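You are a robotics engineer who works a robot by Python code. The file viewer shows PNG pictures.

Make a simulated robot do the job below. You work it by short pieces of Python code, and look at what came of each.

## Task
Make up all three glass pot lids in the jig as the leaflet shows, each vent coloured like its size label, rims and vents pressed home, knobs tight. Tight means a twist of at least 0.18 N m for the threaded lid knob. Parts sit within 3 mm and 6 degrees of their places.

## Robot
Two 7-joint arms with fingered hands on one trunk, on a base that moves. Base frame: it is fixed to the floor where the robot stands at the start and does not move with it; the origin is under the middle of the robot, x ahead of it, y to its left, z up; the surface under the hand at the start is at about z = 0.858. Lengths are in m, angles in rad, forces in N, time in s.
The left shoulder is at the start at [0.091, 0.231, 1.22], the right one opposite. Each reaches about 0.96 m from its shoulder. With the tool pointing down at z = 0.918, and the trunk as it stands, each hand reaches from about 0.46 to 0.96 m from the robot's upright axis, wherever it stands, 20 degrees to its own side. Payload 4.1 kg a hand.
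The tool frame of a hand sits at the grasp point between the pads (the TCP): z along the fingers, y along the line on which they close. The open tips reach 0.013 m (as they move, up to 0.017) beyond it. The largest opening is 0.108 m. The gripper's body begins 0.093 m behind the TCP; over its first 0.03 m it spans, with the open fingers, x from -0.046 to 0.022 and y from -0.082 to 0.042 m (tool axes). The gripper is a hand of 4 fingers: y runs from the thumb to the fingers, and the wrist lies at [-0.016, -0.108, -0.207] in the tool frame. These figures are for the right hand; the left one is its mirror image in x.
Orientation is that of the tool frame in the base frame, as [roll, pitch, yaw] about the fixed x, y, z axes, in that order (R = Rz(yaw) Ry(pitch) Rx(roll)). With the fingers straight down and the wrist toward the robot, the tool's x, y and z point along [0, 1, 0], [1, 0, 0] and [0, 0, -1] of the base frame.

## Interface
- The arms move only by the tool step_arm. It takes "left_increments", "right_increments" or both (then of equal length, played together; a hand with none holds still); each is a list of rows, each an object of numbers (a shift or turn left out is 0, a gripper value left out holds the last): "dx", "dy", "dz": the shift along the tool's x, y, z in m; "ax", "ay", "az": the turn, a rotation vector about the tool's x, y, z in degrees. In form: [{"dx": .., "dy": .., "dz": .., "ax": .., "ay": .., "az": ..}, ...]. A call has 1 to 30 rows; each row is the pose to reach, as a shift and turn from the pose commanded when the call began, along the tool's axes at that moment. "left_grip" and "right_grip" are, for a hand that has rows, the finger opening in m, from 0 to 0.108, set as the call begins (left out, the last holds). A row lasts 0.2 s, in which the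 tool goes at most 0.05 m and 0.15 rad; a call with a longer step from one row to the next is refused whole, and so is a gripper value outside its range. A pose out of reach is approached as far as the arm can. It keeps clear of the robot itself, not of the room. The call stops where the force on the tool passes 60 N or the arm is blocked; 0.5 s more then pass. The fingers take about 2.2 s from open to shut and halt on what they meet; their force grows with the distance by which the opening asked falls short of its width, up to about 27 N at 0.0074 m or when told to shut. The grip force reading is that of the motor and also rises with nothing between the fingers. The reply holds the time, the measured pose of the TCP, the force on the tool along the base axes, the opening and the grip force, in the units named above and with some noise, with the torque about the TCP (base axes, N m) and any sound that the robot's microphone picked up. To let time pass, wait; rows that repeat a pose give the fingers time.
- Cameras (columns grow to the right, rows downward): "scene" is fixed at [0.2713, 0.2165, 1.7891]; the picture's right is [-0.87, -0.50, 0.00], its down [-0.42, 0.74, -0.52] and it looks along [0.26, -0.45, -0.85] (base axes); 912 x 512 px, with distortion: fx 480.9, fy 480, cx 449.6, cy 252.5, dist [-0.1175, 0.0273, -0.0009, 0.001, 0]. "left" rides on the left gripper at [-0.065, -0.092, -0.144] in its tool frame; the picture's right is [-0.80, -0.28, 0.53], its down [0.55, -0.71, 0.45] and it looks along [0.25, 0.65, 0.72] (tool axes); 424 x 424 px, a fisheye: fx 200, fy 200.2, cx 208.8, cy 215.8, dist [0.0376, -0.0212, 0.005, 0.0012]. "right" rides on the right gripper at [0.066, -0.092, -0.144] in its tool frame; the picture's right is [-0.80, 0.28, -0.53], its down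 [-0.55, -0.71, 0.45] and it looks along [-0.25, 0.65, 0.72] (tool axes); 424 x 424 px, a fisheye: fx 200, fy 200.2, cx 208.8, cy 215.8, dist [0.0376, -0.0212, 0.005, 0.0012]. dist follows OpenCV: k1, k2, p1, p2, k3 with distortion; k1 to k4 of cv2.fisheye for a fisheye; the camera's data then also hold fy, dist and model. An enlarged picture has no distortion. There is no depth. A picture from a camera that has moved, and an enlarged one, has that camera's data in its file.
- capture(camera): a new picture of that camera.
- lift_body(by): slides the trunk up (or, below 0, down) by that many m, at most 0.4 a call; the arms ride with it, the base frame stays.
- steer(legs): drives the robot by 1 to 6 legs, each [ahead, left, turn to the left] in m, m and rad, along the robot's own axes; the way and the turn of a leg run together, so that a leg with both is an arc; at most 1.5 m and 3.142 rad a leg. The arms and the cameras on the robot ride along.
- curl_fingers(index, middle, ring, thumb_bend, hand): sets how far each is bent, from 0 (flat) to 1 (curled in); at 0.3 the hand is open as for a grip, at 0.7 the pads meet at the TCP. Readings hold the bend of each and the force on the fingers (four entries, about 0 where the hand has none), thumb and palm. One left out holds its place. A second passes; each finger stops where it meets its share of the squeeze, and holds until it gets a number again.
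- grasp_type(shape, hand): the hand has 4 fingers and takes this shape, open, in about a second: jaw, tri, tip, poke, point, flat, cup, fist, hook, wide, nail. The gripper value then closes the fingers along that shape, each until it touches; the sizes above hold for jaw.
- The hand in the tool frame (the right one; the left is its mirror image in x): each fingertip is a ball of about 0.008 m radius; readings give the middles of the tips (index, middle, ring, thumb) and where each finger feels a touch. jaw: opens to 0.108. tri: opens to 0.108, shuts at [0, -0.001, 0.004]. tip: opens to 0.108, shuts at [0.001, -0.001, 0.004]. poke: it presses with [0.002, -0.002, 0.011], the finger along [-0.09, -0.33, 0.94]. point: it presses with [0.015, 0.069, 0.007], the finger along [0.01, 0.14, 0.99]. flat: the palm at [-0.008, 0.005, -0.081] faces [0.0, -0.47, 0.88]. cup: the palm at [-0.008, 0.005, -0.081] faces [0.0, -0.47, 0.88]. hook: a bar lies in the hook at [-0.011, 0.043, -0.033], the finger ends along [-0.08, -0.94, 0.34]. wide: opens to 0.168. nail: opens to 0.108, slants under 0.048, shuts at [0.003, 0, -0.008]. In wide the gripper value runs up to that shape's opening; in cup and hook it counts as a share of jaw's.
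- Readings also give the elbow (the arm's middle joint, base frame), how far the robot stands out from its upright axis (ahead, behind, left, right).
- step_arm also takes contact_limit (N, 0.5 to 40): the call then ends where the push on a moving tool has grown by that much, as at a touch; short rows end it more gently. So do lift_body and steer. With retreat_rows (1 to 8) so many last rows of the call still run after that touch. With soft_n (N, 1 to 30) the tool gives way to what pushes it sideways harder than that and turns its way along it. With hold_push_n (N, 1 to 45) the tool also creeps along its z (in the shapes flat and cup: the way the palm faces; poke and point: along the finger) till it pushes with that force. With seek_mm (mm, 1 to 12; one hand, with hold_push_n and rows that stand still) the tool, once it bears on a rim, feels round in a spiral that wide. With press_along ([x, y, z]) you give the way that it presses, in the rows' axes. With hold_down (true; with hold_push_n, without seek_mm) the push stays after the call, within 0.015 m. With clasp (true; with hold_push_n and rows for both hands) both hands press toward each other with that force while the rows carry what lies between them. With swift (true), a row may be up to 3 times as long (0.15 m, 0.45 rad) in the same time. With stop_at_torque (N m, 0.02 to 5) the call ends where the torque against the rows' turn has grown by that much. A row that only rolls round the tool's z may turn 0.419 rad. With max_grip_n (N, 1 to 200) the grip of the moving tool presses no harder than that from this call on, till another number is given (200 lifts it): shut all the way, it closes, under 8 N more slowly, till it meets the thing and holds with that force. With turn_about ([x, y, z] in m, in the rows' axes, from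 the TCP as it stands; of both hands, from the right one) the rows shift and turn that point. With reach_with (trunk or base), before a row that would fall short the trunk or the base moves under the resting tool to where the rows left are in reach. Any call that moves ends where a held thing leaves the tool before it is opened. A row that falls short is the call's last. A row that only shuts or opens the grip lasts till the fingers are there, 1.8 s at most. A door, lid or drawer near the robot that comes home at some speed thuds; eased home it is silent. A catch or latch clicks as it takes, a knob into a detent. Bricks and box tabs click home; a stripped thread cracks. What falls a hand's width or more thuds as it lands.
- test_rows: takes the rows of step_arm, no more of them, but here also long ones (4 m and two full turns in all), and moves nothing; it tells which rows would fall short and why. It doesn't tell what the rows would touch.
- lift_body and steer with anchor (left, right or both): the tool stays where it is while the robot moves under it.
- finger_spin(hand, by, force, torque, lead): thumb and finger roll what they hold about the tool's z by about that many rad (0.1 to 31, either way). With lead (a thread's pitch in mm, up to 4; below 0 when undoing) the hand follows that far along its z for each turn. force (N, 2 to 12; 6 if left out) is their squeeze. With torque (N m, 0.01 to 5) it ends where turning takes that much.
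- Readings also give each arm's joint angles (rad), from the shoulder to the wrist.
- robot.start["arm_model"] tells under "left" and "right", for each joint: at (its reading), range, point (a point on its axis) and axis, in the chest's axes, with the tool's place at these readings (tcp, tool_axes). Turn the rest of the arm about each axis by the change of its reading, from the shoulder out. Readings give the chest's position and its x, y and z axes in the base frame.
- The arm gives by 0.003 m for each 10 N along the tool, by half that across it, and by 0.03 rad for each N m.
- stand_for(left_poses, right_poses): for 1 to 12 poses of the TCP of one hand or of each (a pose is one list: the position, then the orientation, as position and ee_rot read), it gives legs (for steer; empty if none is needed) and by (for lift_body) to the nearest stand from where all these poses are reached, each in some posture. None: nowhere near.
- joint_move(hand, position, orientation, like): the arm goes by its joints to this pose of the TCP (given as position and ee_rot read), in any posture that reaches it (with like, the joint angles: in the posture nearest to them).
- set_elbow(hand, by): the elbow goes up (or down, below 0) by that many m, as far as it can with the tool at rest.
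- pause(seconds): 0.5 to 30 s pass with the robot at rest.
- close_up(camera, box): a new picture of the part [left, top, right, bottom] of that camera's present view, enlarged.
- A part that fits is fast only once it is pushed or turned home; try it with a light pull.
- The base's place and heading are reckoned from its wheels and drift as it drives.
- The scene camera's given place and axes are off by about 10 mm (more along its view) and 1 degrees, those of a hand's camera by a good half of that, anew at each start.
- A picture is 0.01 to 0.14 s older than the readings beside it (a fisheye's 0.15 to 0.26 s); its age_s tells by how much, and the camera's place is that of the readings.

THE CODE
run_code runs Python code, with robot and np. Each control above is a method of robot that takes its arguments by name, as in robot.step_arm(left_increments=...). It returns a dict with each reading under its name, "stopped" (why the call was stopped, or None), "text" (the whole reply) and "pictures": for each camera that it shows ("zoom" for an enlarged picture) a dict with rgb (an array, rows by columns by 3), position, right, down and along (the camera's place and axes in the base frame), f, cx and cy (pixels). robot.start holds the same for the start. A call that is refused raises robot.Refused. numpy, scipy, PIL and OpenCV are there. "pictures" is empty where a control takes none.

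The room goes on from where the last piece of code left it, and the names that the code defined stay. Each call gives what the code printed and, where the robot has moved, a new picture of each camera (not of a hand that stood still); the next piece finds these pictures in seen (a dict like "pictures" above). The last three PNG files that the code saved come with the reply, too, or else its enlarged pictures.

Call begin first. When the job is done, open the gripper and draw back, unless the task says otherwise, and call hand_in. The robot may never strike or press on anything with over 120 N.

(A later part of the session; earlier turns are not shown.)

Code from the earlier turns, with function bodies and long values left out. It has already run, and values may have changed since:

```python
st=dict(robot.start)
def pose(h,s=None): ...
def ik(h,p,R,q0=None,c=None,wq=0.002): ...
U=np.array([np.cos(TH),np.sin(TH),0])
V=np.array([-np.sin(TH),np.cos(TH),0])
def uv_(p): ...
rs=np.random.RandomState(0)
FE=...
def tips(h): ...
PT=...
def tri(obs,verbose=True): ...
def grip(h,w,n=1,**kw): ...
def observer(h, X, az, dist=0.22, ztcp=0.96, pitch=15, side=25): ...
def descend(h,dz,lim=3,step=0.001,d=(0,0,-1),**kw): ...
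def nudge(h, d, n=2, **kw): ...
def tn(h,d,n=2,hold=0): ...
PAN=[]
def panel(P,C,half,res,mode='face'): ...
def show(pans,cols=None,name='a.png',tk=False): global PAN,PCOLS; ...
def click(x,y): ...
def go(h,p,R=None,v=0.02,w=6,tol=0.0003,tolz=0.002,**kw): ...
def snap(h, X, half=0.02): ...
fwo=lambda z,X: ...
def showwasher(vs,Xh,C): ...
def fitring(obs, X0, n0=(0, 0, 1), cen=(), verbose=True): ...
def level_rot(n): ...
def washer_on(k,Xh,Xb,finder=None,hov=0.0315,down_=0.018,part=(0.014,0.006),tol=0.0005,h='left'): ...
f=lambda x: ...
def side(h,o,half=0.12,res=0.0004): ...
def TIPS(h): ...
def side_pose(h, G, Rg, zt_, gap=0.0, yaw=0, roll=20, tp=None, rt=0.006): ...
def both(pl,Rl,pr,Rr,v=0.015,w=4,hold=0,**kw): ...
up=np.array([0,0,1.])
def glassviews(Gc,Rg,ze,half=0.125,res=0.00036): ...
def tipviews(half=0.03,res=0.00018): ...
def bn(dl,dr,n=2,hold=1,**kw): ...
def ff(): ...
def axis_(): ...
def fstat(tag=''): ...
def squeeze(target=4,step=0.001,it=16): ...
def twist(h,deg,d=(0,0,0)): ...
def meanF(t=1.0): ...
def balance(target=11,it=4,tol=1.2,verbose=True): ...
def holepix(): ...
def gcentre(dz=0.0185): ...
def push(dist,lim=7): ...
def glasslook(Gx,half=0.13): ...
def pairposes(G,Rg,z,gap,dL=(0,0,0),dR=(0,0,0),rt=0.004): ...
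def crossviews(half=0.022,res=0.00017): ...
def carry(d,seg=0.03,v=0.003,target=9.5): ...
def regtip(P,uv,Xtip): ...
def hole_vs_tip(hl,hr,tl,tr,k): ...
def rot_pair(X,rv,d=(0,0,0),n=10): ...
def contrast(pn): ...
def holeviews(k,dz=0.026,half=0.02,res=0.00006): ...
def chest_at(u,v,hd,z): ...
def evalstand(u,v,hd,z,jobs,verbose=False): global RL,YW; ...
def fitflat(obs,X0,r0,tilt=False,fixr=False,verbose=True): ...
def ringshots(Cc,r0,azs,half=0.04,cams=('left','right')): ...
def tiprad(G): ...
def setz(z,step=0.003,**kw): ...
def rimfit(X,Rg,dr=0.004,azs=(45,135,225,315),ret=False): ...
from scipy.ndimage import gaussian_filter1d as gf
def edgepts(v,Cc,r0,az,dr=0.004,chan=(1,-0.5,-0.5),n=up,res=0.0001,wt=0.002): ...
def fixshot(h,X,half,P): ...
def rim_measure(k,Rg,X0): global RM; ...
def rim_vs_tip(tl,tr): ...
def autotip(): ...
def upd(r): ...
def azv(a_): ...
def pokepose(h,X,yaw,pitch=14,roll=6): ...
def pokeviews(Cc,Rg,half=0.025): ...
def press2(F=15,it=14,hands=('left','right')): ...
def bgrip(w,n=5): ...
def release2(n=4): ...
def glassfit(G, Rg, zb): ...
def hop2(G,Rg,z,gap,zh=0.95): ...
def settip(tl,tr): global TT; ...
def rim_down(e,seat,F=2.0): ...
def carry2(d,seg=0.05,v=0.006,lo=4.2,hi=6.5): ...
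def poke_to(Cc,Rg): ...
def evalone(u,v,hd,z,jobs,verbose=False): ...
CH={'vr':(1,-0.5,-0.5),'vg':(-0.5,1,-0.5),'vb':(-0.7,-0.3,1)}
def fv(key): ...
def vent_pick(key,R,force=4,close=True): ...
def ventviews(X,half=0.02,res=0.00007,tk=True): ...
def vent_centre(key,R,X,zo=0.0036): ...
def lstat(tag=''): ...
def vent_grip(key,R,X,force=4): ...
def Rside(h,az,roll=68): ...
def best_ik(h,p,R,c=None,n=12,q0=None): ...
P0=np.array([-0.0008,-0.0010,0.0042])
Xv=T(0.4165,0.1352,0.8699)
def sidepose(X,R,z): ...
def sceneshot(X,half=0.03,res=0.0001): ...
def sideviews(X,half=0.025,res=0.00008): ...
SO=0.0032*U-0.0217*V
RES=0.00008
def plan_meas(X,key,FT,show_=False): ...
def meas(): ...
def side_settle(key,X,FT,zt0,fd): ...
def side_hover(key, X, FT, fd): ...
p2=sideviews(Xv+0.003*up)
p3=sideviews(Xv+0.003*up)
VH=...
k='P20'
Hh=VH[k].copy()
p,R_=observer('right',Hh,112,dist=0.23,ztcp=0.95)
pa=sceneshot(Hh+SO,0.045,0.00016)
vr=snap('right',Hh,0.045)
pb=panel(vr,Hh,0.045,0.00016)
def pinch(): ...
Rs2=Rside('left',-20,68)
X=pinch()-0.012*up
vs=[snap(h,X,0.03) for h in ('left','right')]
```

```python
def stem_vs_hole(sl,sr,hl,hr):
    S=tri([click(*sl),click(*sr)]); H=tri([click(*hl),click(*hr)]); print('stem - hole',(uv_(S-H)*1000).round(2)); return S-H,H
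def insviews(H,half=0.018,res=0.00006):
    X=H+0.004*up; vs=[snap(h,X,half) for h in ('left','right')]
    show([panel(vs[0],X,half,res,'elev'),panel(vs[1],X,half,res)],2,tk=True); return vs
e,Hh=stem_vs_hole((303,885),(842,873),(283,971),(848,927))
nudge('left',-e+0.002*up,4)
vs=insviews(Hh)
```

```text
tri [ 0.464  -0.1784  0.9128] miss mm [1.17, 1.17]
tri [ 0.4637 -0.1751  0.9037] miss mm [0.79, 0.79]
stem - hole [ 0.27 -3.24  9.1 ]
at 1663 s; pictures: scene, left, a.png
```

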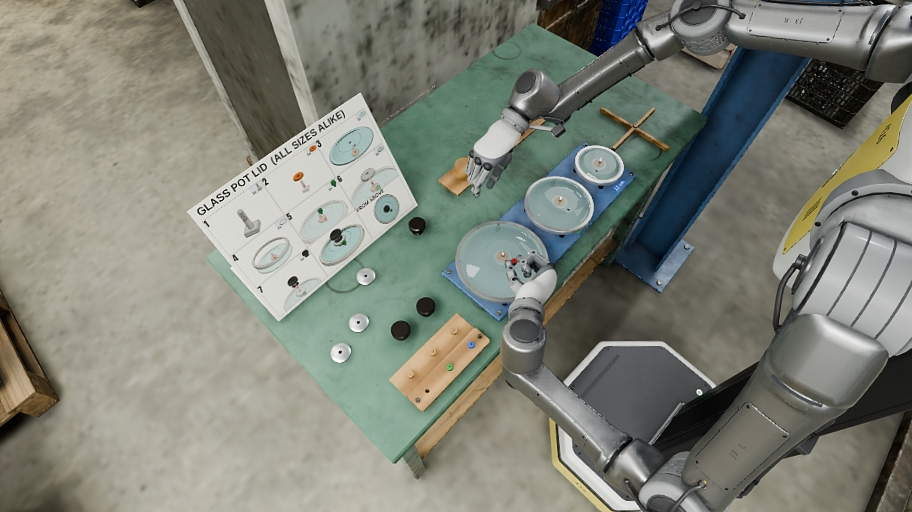

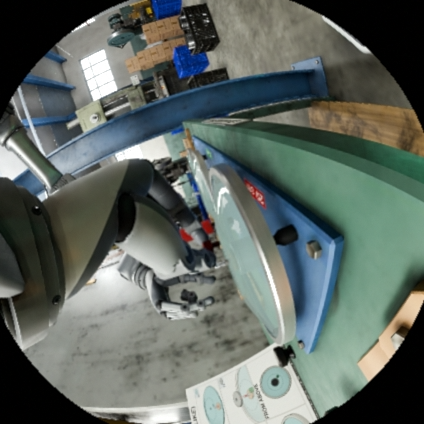

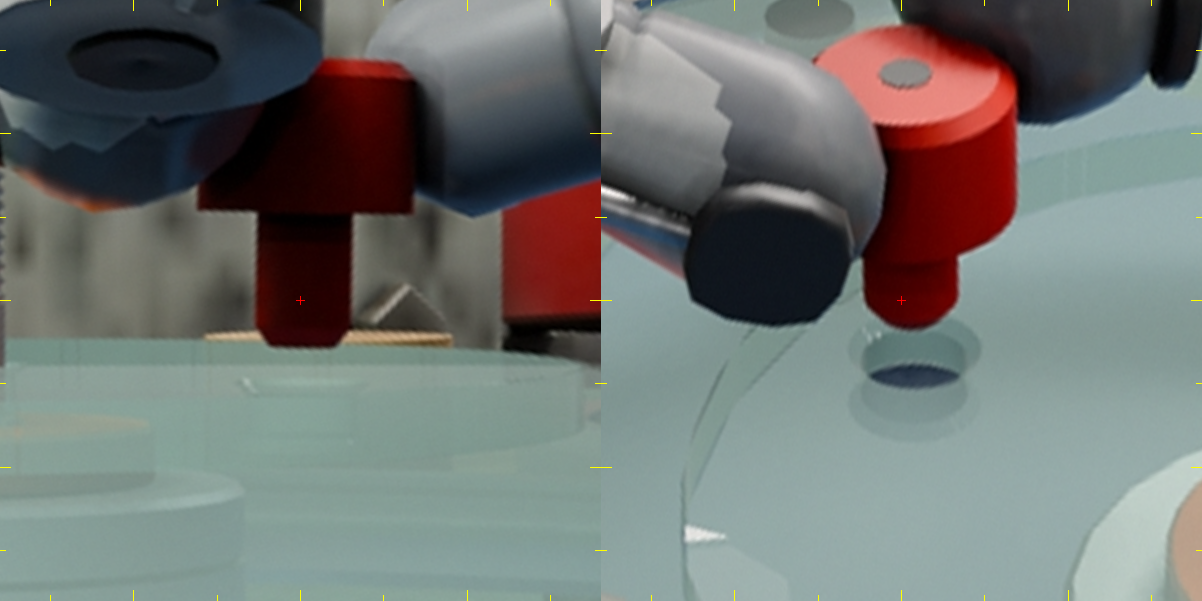

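```python
st['heard']=None
r=descend('left',0.0085,2.5,step=0.001); lstat()
vs=insviews(Hh)
```

```text
left p [ 0.4094 -0.2691  0.9159] rot [-179.9  -68.3  -32.9] F [0.2, -0.3, 0.9] T [0.0, -0.01, 0.01] w 0.0111 gf 1.6 ff [2.3, 0.0, 0.0, 0.0, 1.9, 0.0] | stop: None
   moved [-0.3  0.5 -8.5]
 F [-0.1  0.   0.1] ff [2.3, 1.9] z 0.9158 w 0.0111 touch [-0.001, 0.0069, 0.0045] [-0.001, -0.0063, 0.0032]
at 1666 s; pictures: scene, left, a.png
```

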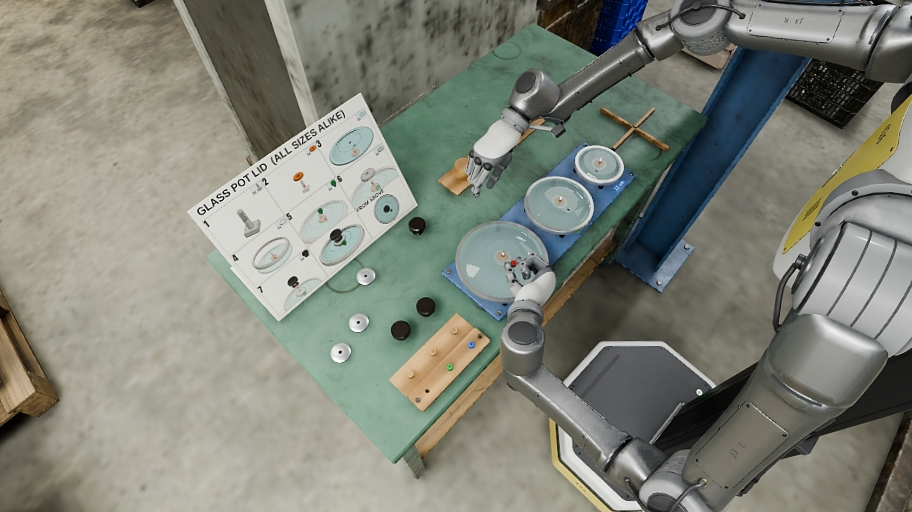

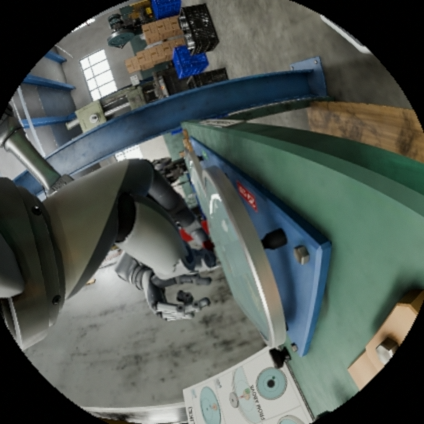

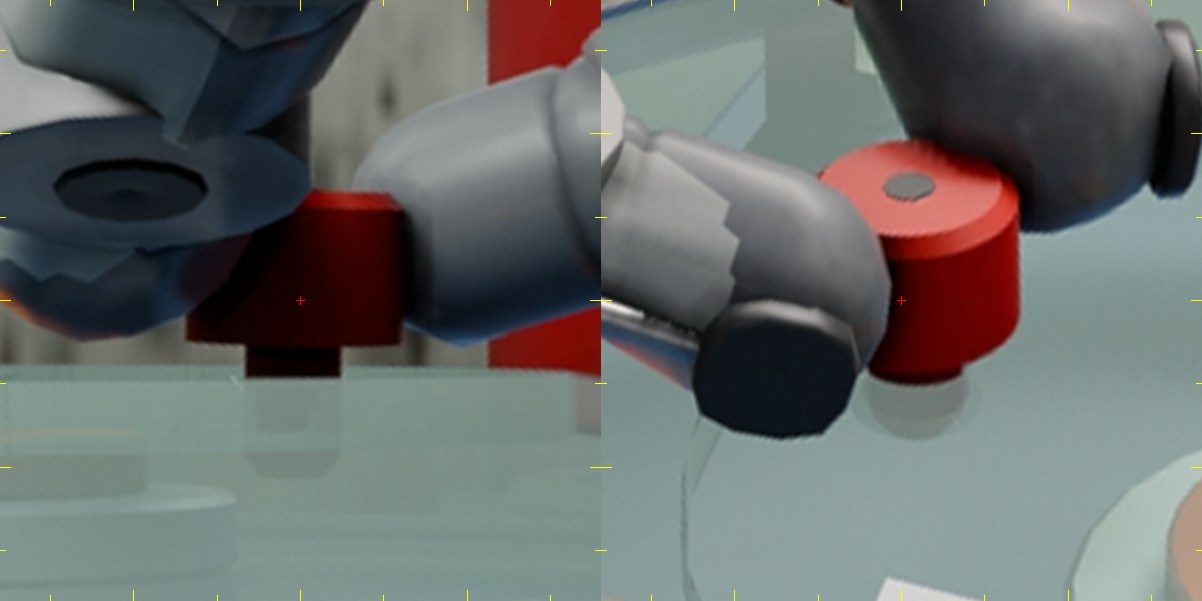

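```python
for i in range(5):
    nudge('left',[0,0,-0.0008],1); F=lstat(i)
    if F[2]>2.5 or st['heard']: break
grip('left',0.019,3); nudge('left',[0,0,0.0005],1); nudge('left',[0,0,0.016],4)
vs=insviews(Hh); p1=list(PAN)
grip('left',0.004,3); upd(robot.pause(seconds=0.5))
X=Hh+0.009*up; ti=tips('left')[0]; print(uv_(ti-X),uv_(tips('left')[3]-X))
nudge('left',X+0.0105*up-ti,4)
vs=insviews(Hh+0.005*up); show(p1+list(PAN),2,tk=True)
```

```text
0 F [-0.   0.6  0.1] ff [2.4, 1.9] z 0.9150 w 0.0111 touch [-0.0016, 0.0067, 0.0038] [-0.0012, -0.0055, 0.0029]
1 F [ 0.3 -0.3 -0.1] ff [2.0, 2.1] z 0.9145 w 0.0111 touch [-0.001, 0.0079, 0.0039] [-0.0016, -0.0063, 0.003]
2 F [ 0.1  0.3 -0.1] ff [2.0, 2.1] z 0.9145 w 0.0111 touch [-0.0017, 0.0064, 0.0042] [-0.0003, -0.0059, 0.0027]
  ** heard: snap at 1669.9
3 F [ 3.5  0.8 -1.1] ff [3.3, 2.0] z 0.9131 w 0.0109 touch [-0.0028, 0.008, 0.0049] [-0.0021, -0.0065, 0.0045]
left p [ 0.4098 -0.2689  0.9119] rot [-179.9  -68.2  -32.9] F [-0.7, 0.2, 1.2] T [-0.01, -0.01, 0.0] w 0.0204 gf 1.9 ff [0.7, 0.0, 0.0, 0.0, 0.5, 0.0] | stop: None
stopped in row 1 (left hand): the held thing left the tool; the commanded pose is now the measured one
left p [ 0.4099 -0.2696  0.9298] rot [-179.9  -68.2  -32.9] F [-0.3, -0.8, 0.1] T [0.03, -0.01, 0.03] w 0.0074 gf 2.3 ff [0.0, 0.1, 0.1, 0.0, 0.0, 0.0] | stop: None
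[-0.0054 -0.0056  0.0137] [0.     0.0113 0.0155]
at 1681 s; pictures: scene, left, a.png
```

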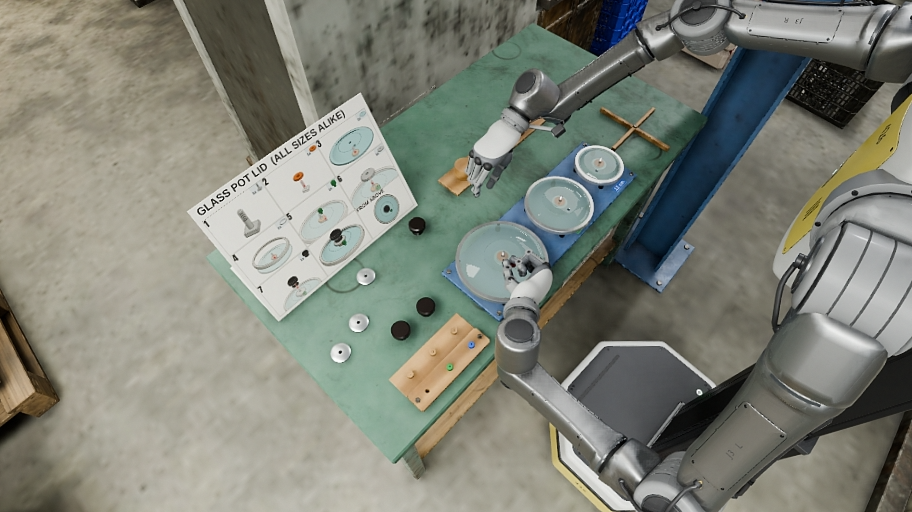

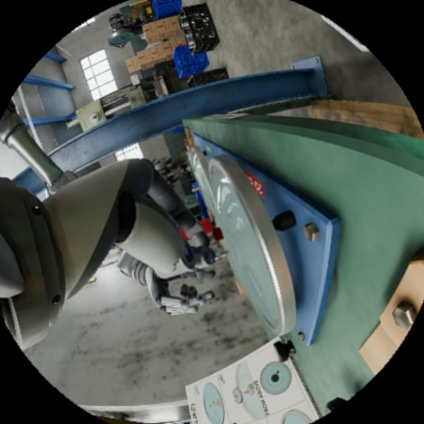

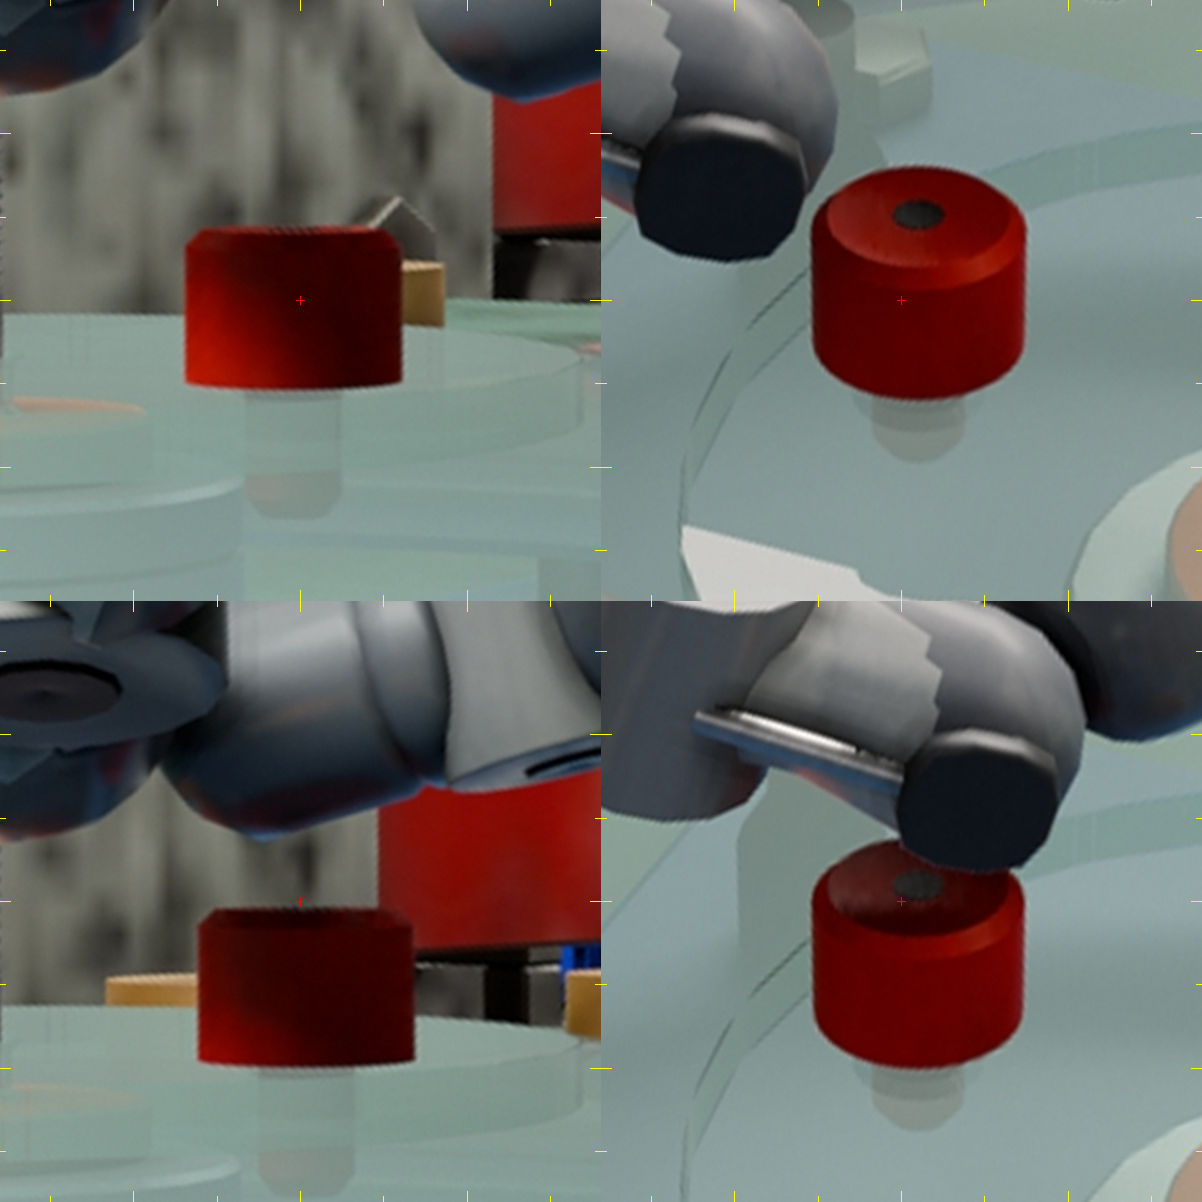

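```python
def tip_press(F0=5):
    for i in range(10):
        nudge('left',[0,0,-0.001],1); F=meanF(0.5)[0]; print(F.round(1),end=' ')
        if F[2]>F0: break
    print(); p=list(PAN); insviews(Hh); q=list(PAN); nudge('left',[0,0,0.004],2); nudge('left',[0,0,0.016],3); return q
nudge('left',-0.0015*azv(40)*0-0.002*azv(40)*0+0.002*azv(-140)-0.003*up,2)
q=tip_press()
go('left',sidepose(pinch(),pose('left')[1],0.935),tol=0,v=0.02,grip=0.02)
k='P16'; Hh=VH[k].copy()
p,R_=observer('right',Hh,112,dist=0.23,ztcp=0.95); go('right',p,R_,tol=0,v=0.04,w=7)
Xv=np.r_[PT['vg'][:2],0.8699]-0.0005*U; AZ=10; Rs=Rside('left',AZ,68); fdir=azv(AZ)
go('left',sidepose(Xv,Rs,0.935),Rs,tol=0,v=0.03,w=5); print(st['left_joint angles'])
go('left',sidepose(Xv,Rs,0.882),Rs,tol=0,v=0.01,contact_limit=3); grip('left',0.0165,3)
go('left',sidepose(Xv,Rs,0.878),Rs,tol=0,v=0.004,contact_limit=3)
show(q+sideviews(Xv,0.025,RES)[:0],2,name='b.png')
show(sideviews(Xv,0.025,RES),2,tk=True)
```

```text
[0.1 0.1 0.3] [ 0.4 -0.7  1.2] [0.4 0.3 4.4] [0.5 0.7 5.5] 
[-0.501, 0.44, 0.215, 1.616, -1.11, 0.756, 0.073]
left p [ 0.4162 -0.0212  0.8844] rot [180.  -67.9  -2.5] F [0.2, -0.2, 0.8] T [0.01, 0.0, 0.0] w 0.0158 gf 0.0 ff [0.1, 0.1, 0.0, 0.0, 0.0, 0.1] | stop: None
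at 1698 s; pictures: scene, right, left, b.png, a.png
```

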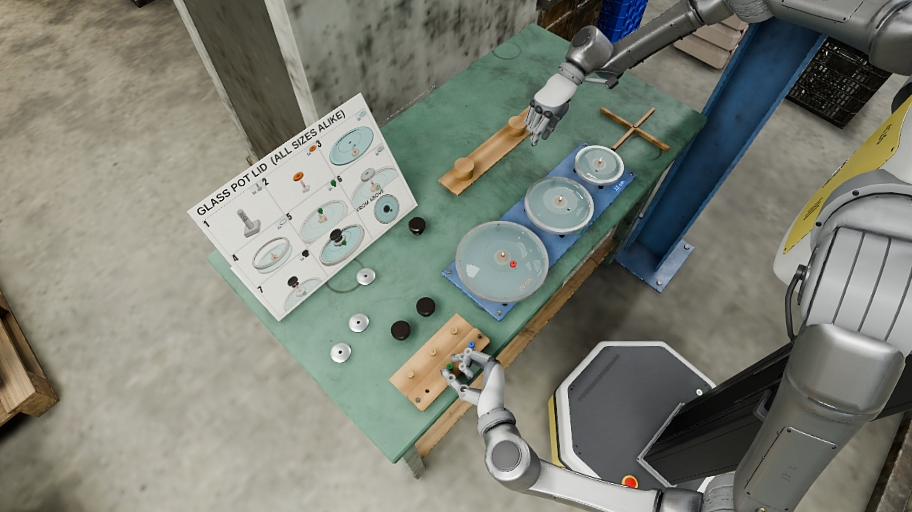

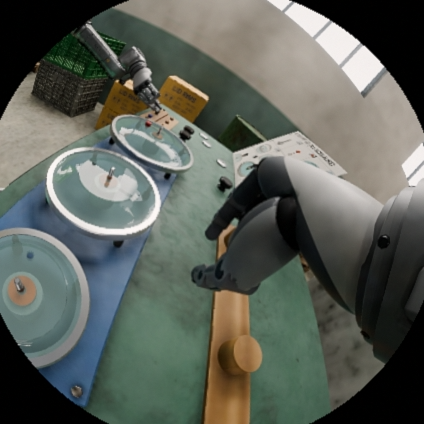

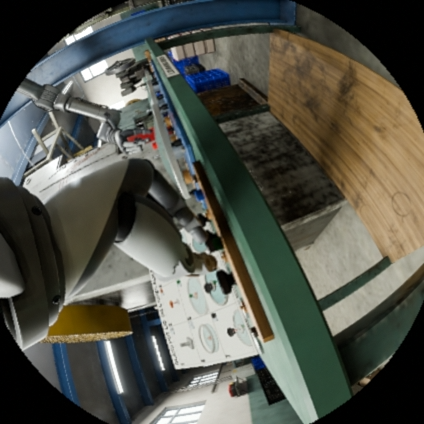

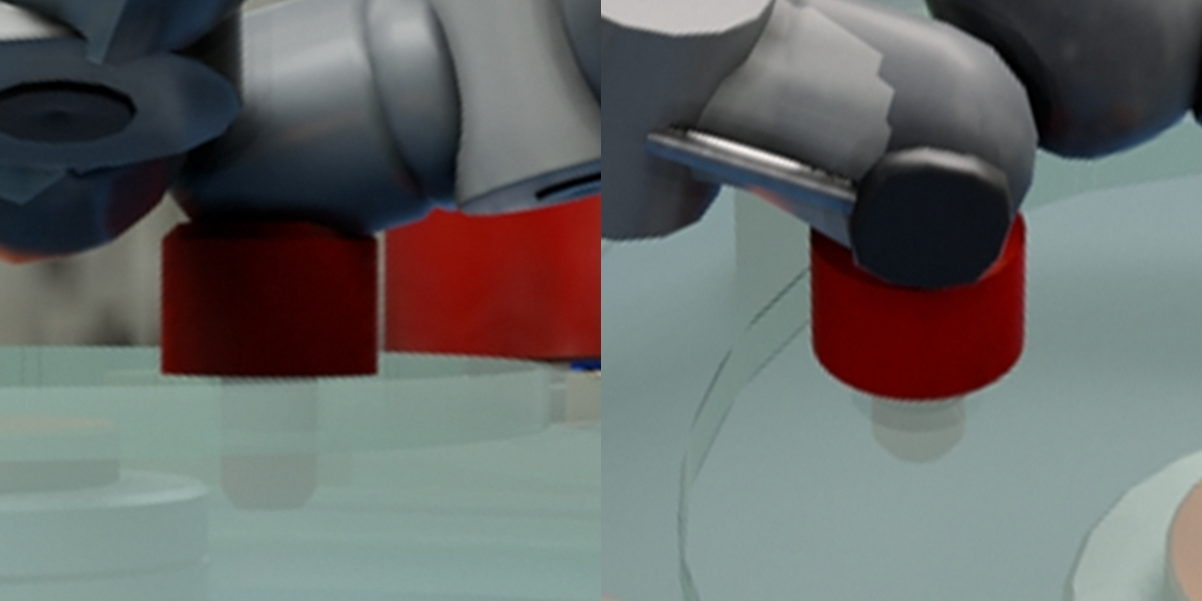

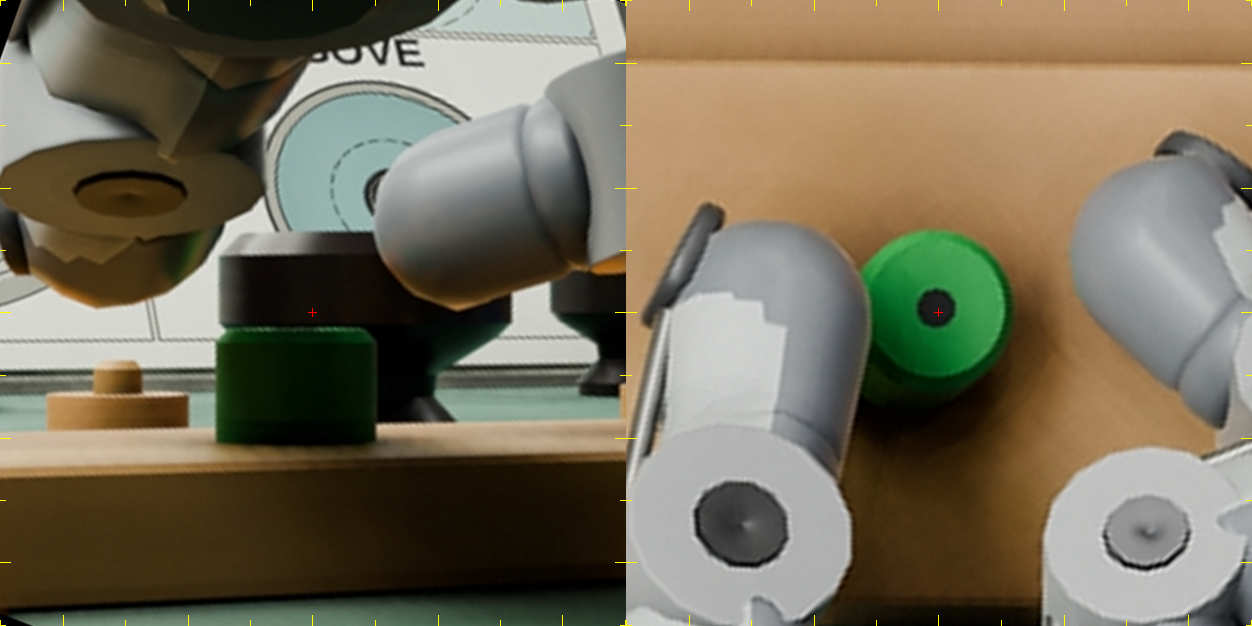

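```python
def mkFT(th,ix):
    im=PAN[1]['im']; n=PAN[0]['n']; out={}
    x,y=th[0]-n,th[1]; out['th']=(im[y-100:y+80,max(0,x-85):x+75].copy(),(x-max(0,x-85),100))
    x,y=ix[0]-n,ix[1]; out['ix']=(im[y-100:y+90,x-90:min(n,x+70)].copy(),(90,100))
    return out
FT=mkFT((775,315),(1164,250)); PAR=np.array([-6.3,6.3])
nudge('left',[0,0,-0.0065],3); upd(robot.pause(seconds=0.5)); print(uv_(plan_meas(Xv,'vg',FT,True))*1000,pose('left')[0][2])
ZH=0.8709
ok=side_hover('vg',Xv,FT,fdir)
show(sideviews(Xv),2,tk=True)
```

```text
{'th': array([143., 318.]), 'thq': np.float32(0.9951532), 'ix': array([530., 254.]), 'ixq': np.float32(0.98500633)} [310. 308.]
[-2.264  2.624  0.   ] 0.8754
servo 9 [[-2.3, 2.6, -4.5], [0.7, -0.1, 0.0]] ... [[0.1, -0.3, 0.3], [0.0, -0.3, 0.4]]
lateral -0.02 along -0.22 [0.1, 0.1, 0.1, 0.0, 0.1, 0.0] 0.8705
at 1705 s; pictures: scene, left, a.png
```

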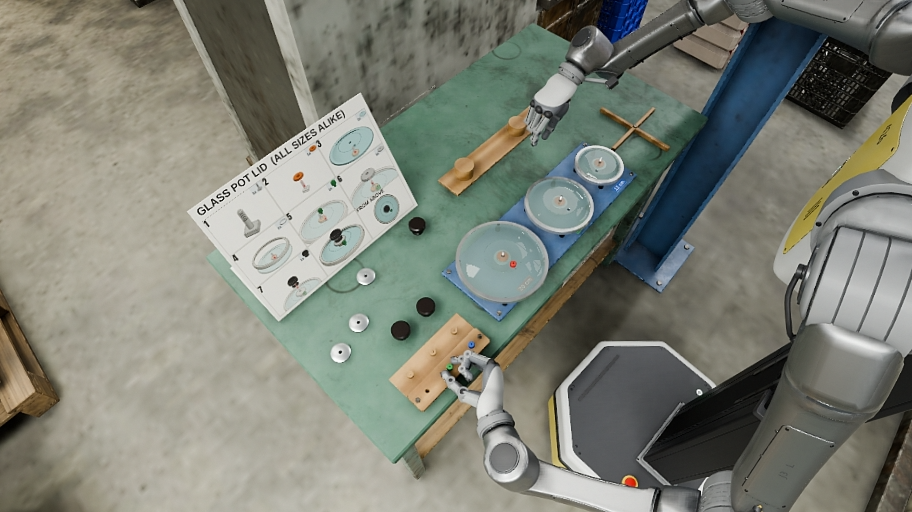

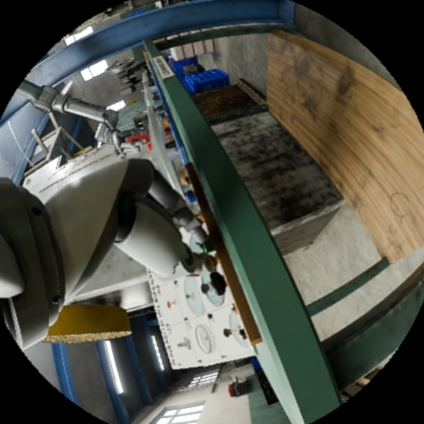

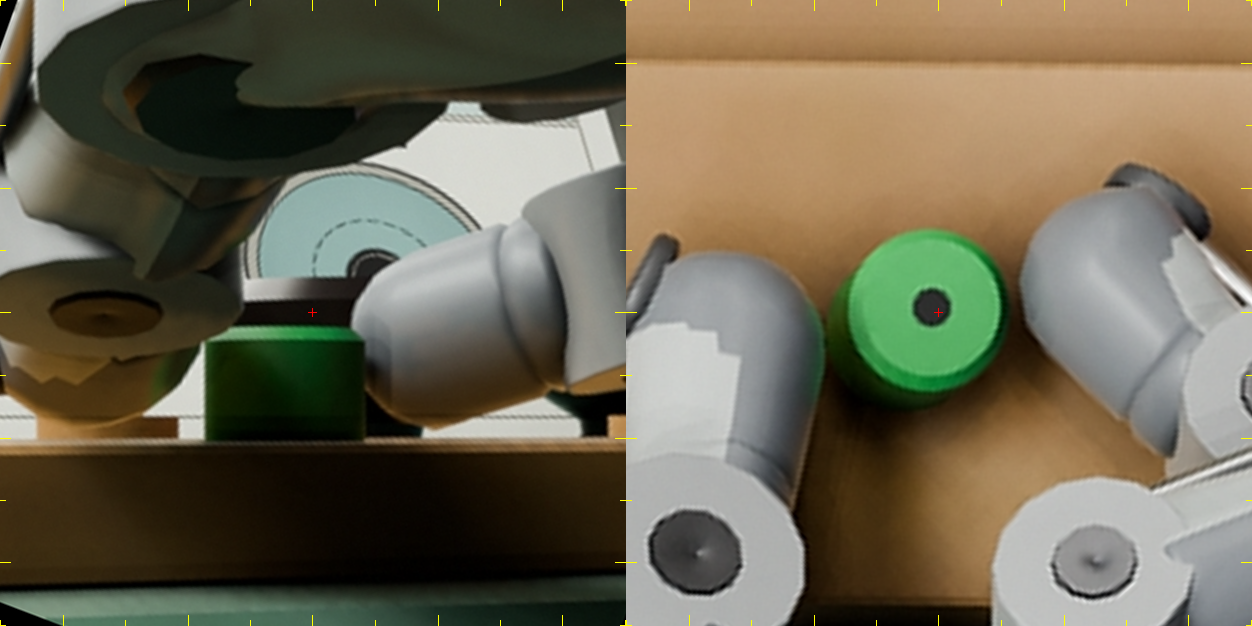

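```python
ZH=0.8697
ok=side_hover('vg',Xv,FT,fdir); p1=sideviews(Xv)
if ok:
    grip('left',0.0,3,max_grip_n=2); lstat('closed'); nudge('left',[0,0,0.004],4); lstat()
show(p1+sideviews(Xv+0.003*up),2,tk=True)
```

```text
servo 13 [[0.0, -0.2, -0.8], [0.7, 0.4, -0.3]] ... [[0.9, 0.3, -0.3], [0.0, -0.1, 0.1]]
lateral 0.36 along 0.33 [0.1, 0.0, 0.0, 0.1, 0.1, 0.0] 0.8695
servo 1 [[-0.1, 0.2, 0.3]] ... [[-0.1, 0.2, 0.3]]
lateral -0.59 along 0.01 [0.2, 0.0, 0.0, 0.0, 0.0, 0.0] 0.8694
stopped in row 2 (left hand): the held thing left the tool; the commanded pose is now the measured one
servo 10 [[-0.8, 0.2, 0.2], [-0.8, 0.3, -0.7]] ... [[0.3, 0.5, 0.2], [0.4, 0.3, 0.1]]
lateral 0.45 along 0.60 [0.0, 0.0, 0.0, 0.1, 0.0, 0.0] 0.8705
servo 15 [[0.3, 0.7, -0.8], [0.5, 0.4, -0.5]] ... [[0.4, 0.1, 0.4], [0.4, 0.3, 0.6]]
lateral 0.06 along -0.43 [0.4, 0.0, 0.1, 0.0, 0.3, 0.1] 0.8691
stopped in row 1 (left hand): the held thing left the tool; the commanded pose is now the measured one
servo 15 [[-0.3, -0.0, 0.2], [-0.6, 0.2, -2.2]] ... [[0.4, -0.4, 0.4], [-0.6, -0.9, -0.2]]
lateral -0.68 along -0.75 [0.0, 0.1, 0.0, 0.0, 0.0, 0.0] 0.87
at 1742 s; pictures: scene, a.png
```

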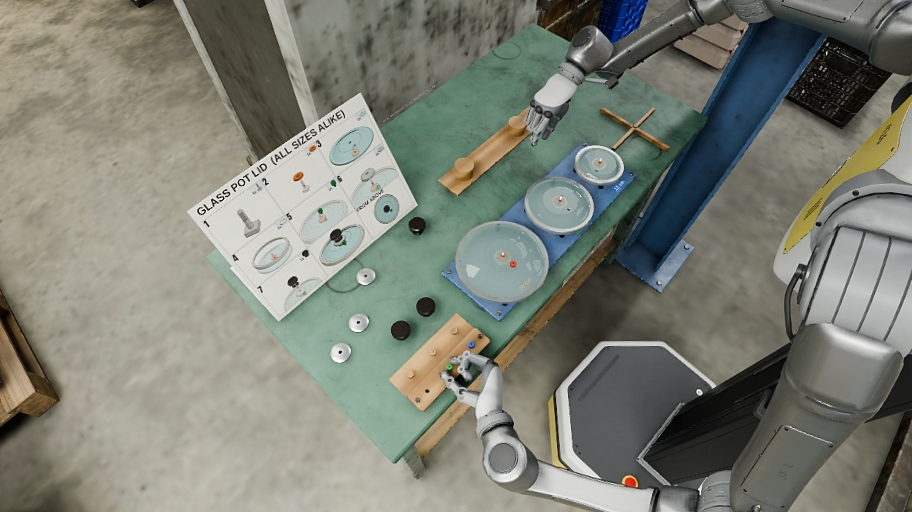

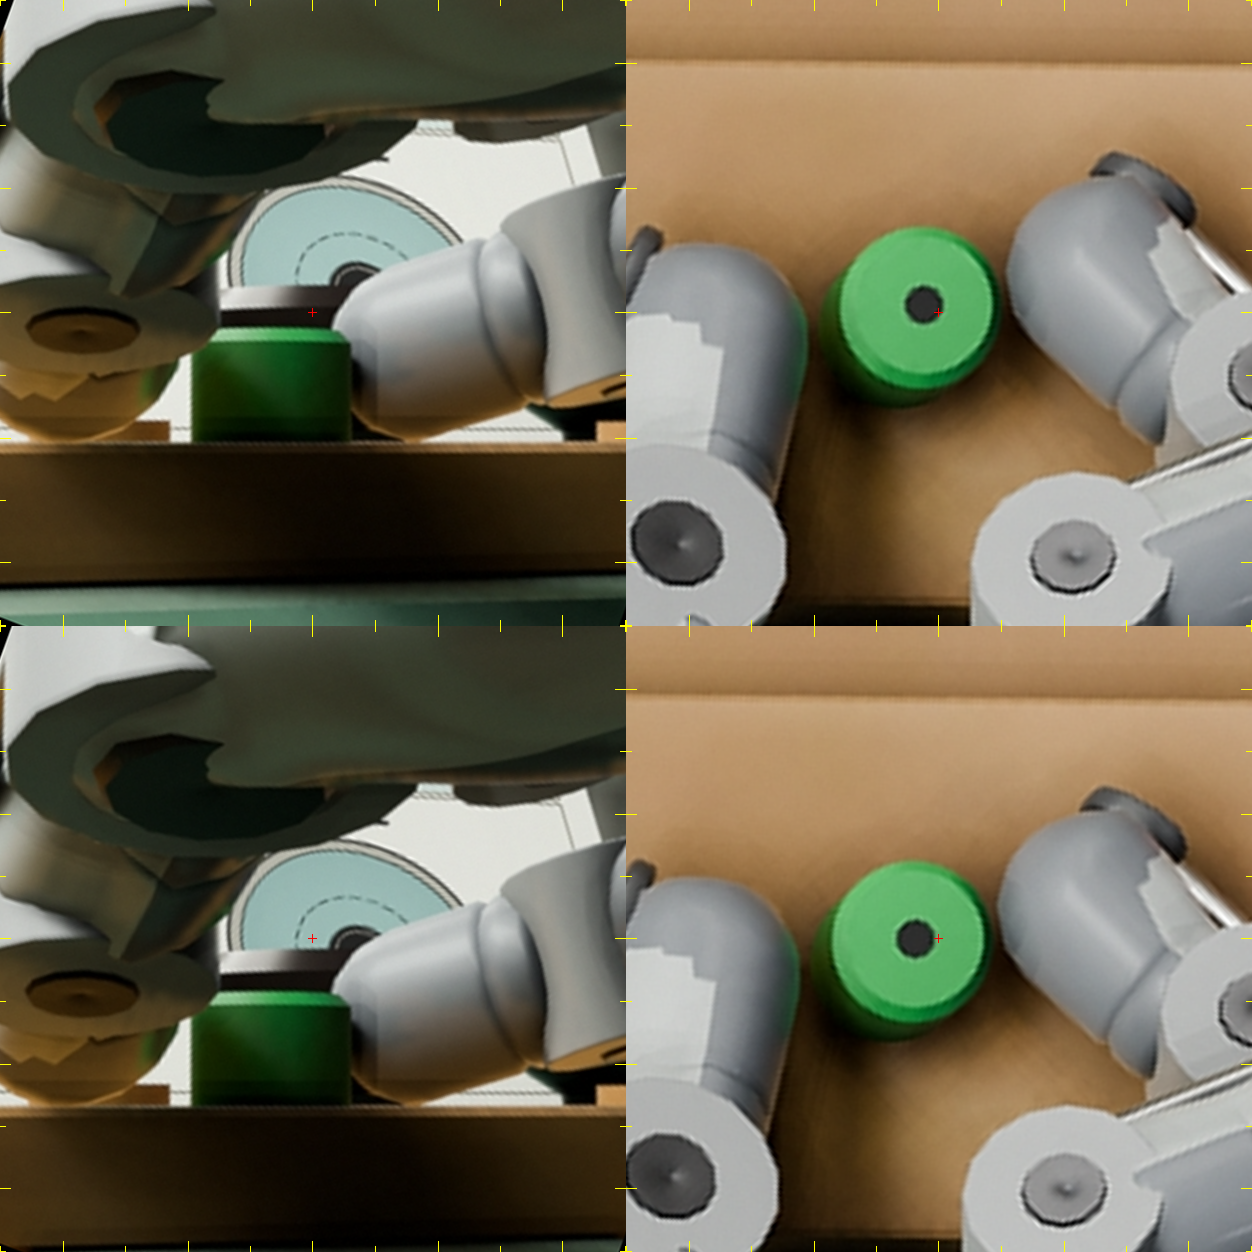

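```python
def side_gap(X,key):
    v=snap('left',X,0.02); pn=panel(v,X,0.012,RES,'elev'); im=pn['im'].astype(np.float32); n=pn['n']
    s=(im@np.array(CH[key],np.float32))/(im.sum(2)+30)
    col=s[:,n//2-45:n//2+5].mean(1); i0=n//2-70; d=gf(col,1.5,order=1)[i0:n//2+60]; y=i0+d.argmax()
    ztop=X[2]-(y-(n-1)/2)*RES
    return ztop-v['tcp'][2]
D0=side_gap(Xv,'vg'); print(D0)
def side_hover(key,X,FT,fd,lo=-0.0001,hi=0.00055,it=30):
    h='left'; c=np.zeros(3); B=[]; ax=np.cross(up,fd)
    for i in range(it):
        g=D0-side_gap(X,key); e=plan_meas(X-0.0005*V*0+0.001*V,key,FT); f=max(st['left_finger forces'])
        print('[%.1f %.1f g%.1f f%.1f]'%(e@fd*1000,e@ax*1000,g*1000,f),end=' ')
        if abs(e@fd)<0.0004 and abs(e@ax)<0.0009 and lo<g<hi and f<0.25: print('ok'); return True
        B.append(c+e+up*(0.0003-g+(0.0004 if f>0.25 else 0))); cn=np.mean(B[-4:],0)+rs.randn(3)*0.00015
        r=tn(h,pose(h)[1].T@(cn-c),max(1,int(np.linalg.norm(cn-c)/0.003)),1); c=cn
        if r['stopped']: B=[]
    return False
ok=side_hover('vg',Xv,FT,fdir); p1=sideviews(Xv)
if ok:
    grip('left',0.0,3,max_grip_n=2); lstat('closed'); nudge('left',[0,0,0.004],4); lstat()
show(p1+sideviews(Xv+0.003*up),2,tk=True)
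```

```text
-0.00044506222504614446
[-0.8 -0.7 g0.0 f0.1] [-0.5 0.6 g1.7 f0.1] [-0.0 -0.1 g0.6 f0.0] [0.0 -0.2 g0.7 f0.1] [0.6 -1.0 g-0.3 f0.1] [0.6 -1.0 g-0.3 f0.1] [0.6 -1.0 g-0.3 f0.2] [0.3 -0.4 g-0.2 f0.1] [-0.1 0.1 g0.9 f0.1] [-0.1 0.1 g0.9 f0.1] [0.3 -0.6 g0.9 f0.0] [0.3 -0.5 g-0.0 f0.1] ok
left p [ 0.4197 -0.0185  0.8701] rot [179.7 -67.9  -2.2] F [-0.3, -1.3, 1.2] T [0.01, -0.03, -0.03] w 0.0092 gf 2.0 ff [2.5, 0.0, 0.1, 0.0, 1.3, 0.0] | stop: None
closed F [ 0.6  1.3 -0.2] ff [2.4, 1.3] z 0.8701 w 0.0092 touch [-0.001, 0.0069, 0.0061] [-0.0007, -0.0068, 0.0034]
 F [-0.3 -0.1 -0.3] ff [1.9, 1.7] z 0.8730 w 0.0093 touch [-0.0009, 0.0069, 0.005] [-0.0001, -0.0057, 0.0031]
at 1759 s; pictures: scene, left, a.png
```

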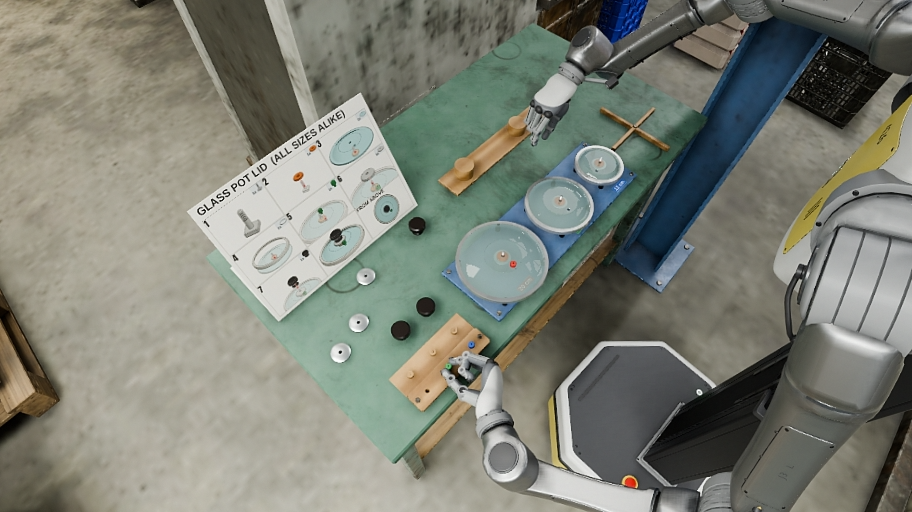

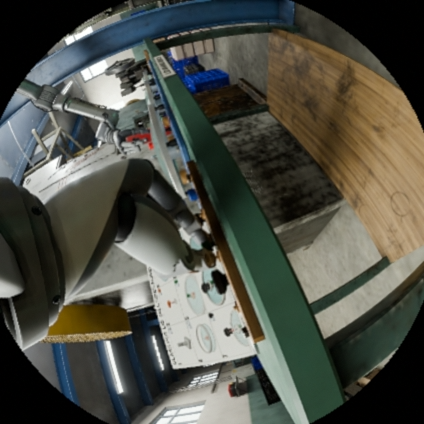

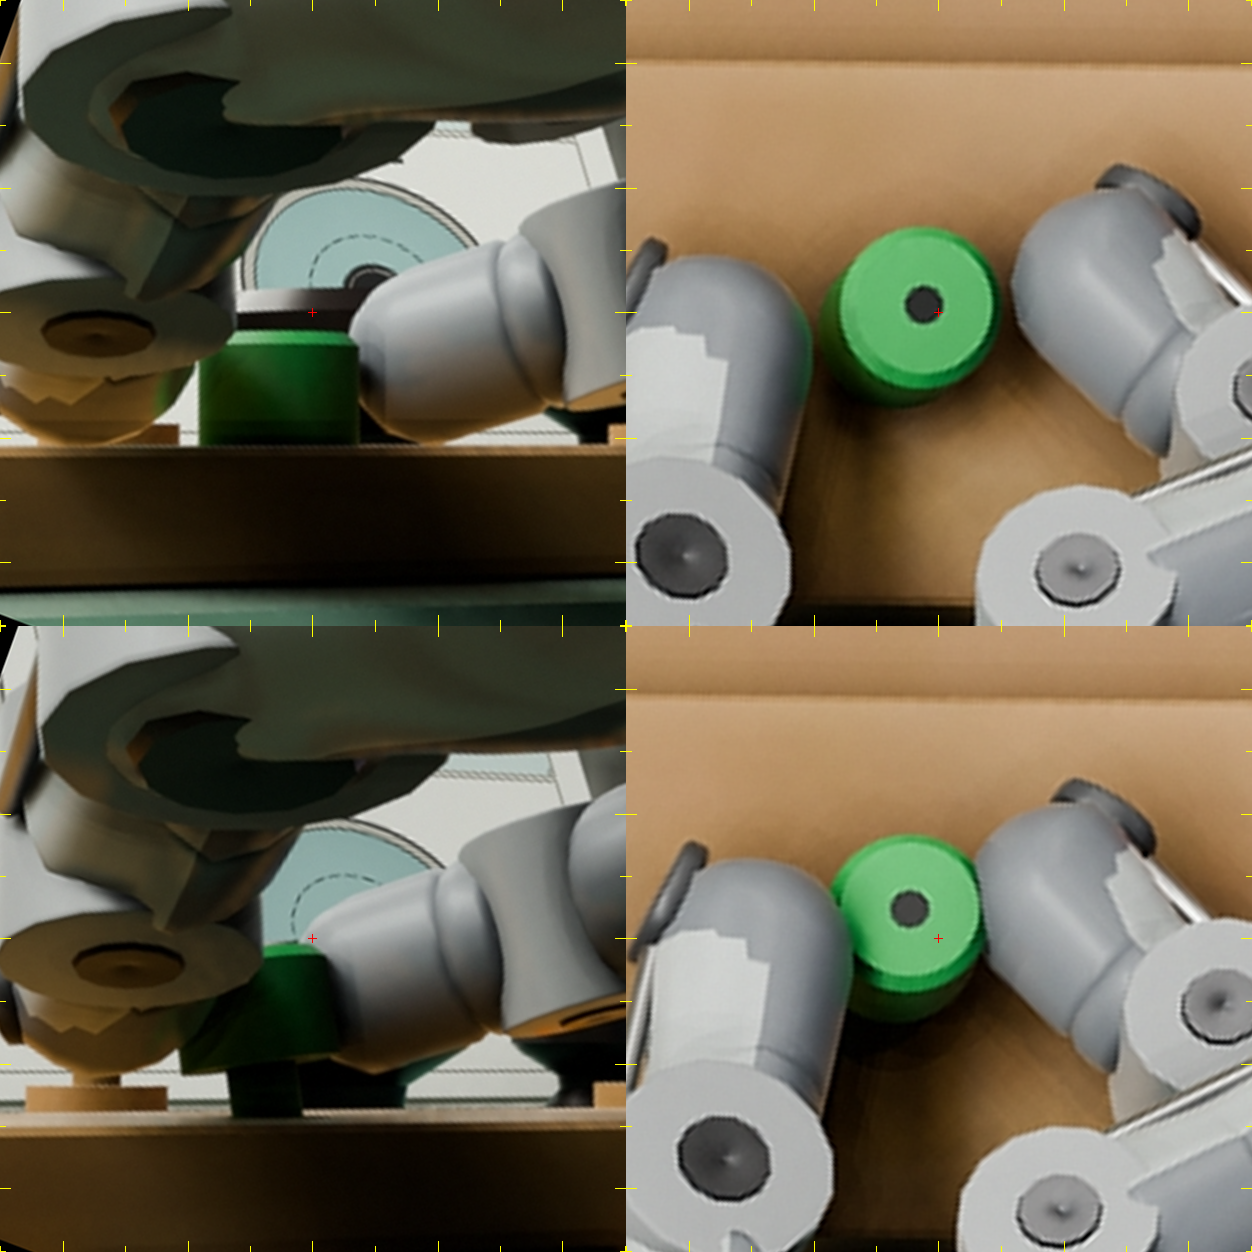

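```python
nudge('left',[0,0,-0.0025],3); grip('left',0.0165,3); upd(robot.pause(seconds=0.5))
def side_hover(key,X,FT,fd,lo=0.0001,hi=0.0006,it=40,la=-0.0001,al=0.0002):
    h='left'; c=np.zeros(3); B=[]; ax=np.cross(up,fd)
    for i in range(it):
        g=D0-side_gap(X,key); e=plan_meas(X+0.001*V,key,FT)-la*fd-al*ax; f=max(st['left_finger forces'])
        print('[%.1f %.1f g%.1f f%.1f]'%(e@fd*1000,e@ax*1000,g*1000,f),end=' ')
        if abs(e@fd)<0.0003 and abs(e@ax)<0.0005 and lo<g<hi and f<0.25: print('ok'); return True
        B.append(c+e+up*(0.00035-g+(0.0004 if f>0.25 else 0))); cn=np.mean(B[-4:],0)+rs.randn(3)*0.00015
        r=tn(h,pose(h)[1].T@(cn-c),max(1,int(np.linalg.norm(cn-c)/0.003)),1); c=cn
        if r['stopped']: B=[]
    return False
ok=side_hover('vg',Xv,FT,fdir); p1=sideviews(Xv)
if ok:
    grip('left',0.0,3,max_grip_n=2); lstat('closed'); nudge('left',[0,0,0.004],4); lstat()
show(p1+sideviews(Xv+0.003*up),2,tk=True)
```

```text
left p [ 0.4211 -0.0199  0.8711] rot [180.  -67.9  -2.5] F [0.5, 0.6, -1.3] T [0.0, -0.02, 0.03] w 0.0139 gf 0.0 ff [0.0, 0.0, 0.0, 0.1, 0.0, 0.0] | stop: None
[-1.7 -0.4 g1.6 f0.0] [1.0 -0.2 g0.2 f0.1] [0.8 -0.7 g-0.7 f0.5] [1.2 -0.3 g-0.3 f0.2] [0.1 -0.3 g-0.1 f0.2] [-0.0 -0.0 g-0.1 f0.2] [-0.8 1.0 g0.6 f0.2] [-0.6 0.7 g1.6 f0.1] [-0.1 -0.1 g0.6 f0.1] [0.2 -0.5 g1.8 f0.1] [0.5 -0.9 g0.7 f0.1] [1.2 -0.2 g0.7 f0.1] [0.4 0.2 g0.9 f0.1] [0.4 0.3 g-0.1 f0.2] [0.4 0.3 g-0.1 f0.2] [-0.6 0.1 g-0.1 f0.1] [1.1 -0.8 g0.0 f0.1] [0.4 0.4 g0.2 f0.1] [-0.6 0.1 g0.1 f0.0] [-0.6 0.1 g0.1 f0.1] [-0.5 -0.2 g1.1 f0.1] [-0.1 -0.8 g1.2 f0.1] [-0.1 -0.8 g0.2 f0.0] [-0.8 0.3 g0.2 f0.1] [-0.8 0.3 g0.3 f0.1] [0.4 0.3 g0.3 f0.1] [-0.6 -0.0 g0.3 f0.0] [-0.4 -0.3 g1.4 f0.0] [0.4 0.2 g0.4 f0.1] [-0.6 -0.1 g0.4 f0.0] [0.5 -0.0 g-0.3 f0.3] [-0.4 -0.3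 g-0.1 f0.2] [0.8 -0.3 g-0.1 f0.2] [0.6 -0.0 g0.0 f0.1] [0.4 0.3 g0.1 f0.1] [0.4 0.3 g0.1 f0.1] [-0.8 0.2 g1.1 f0.1] [-0.8 0.2 g1.1 f0.1] [0.2 -0.6 g0.2 f0.1] [1.2 -0.3 g0.3 f0.1]
at 1805 s; pictures: scene, left, a.png
```

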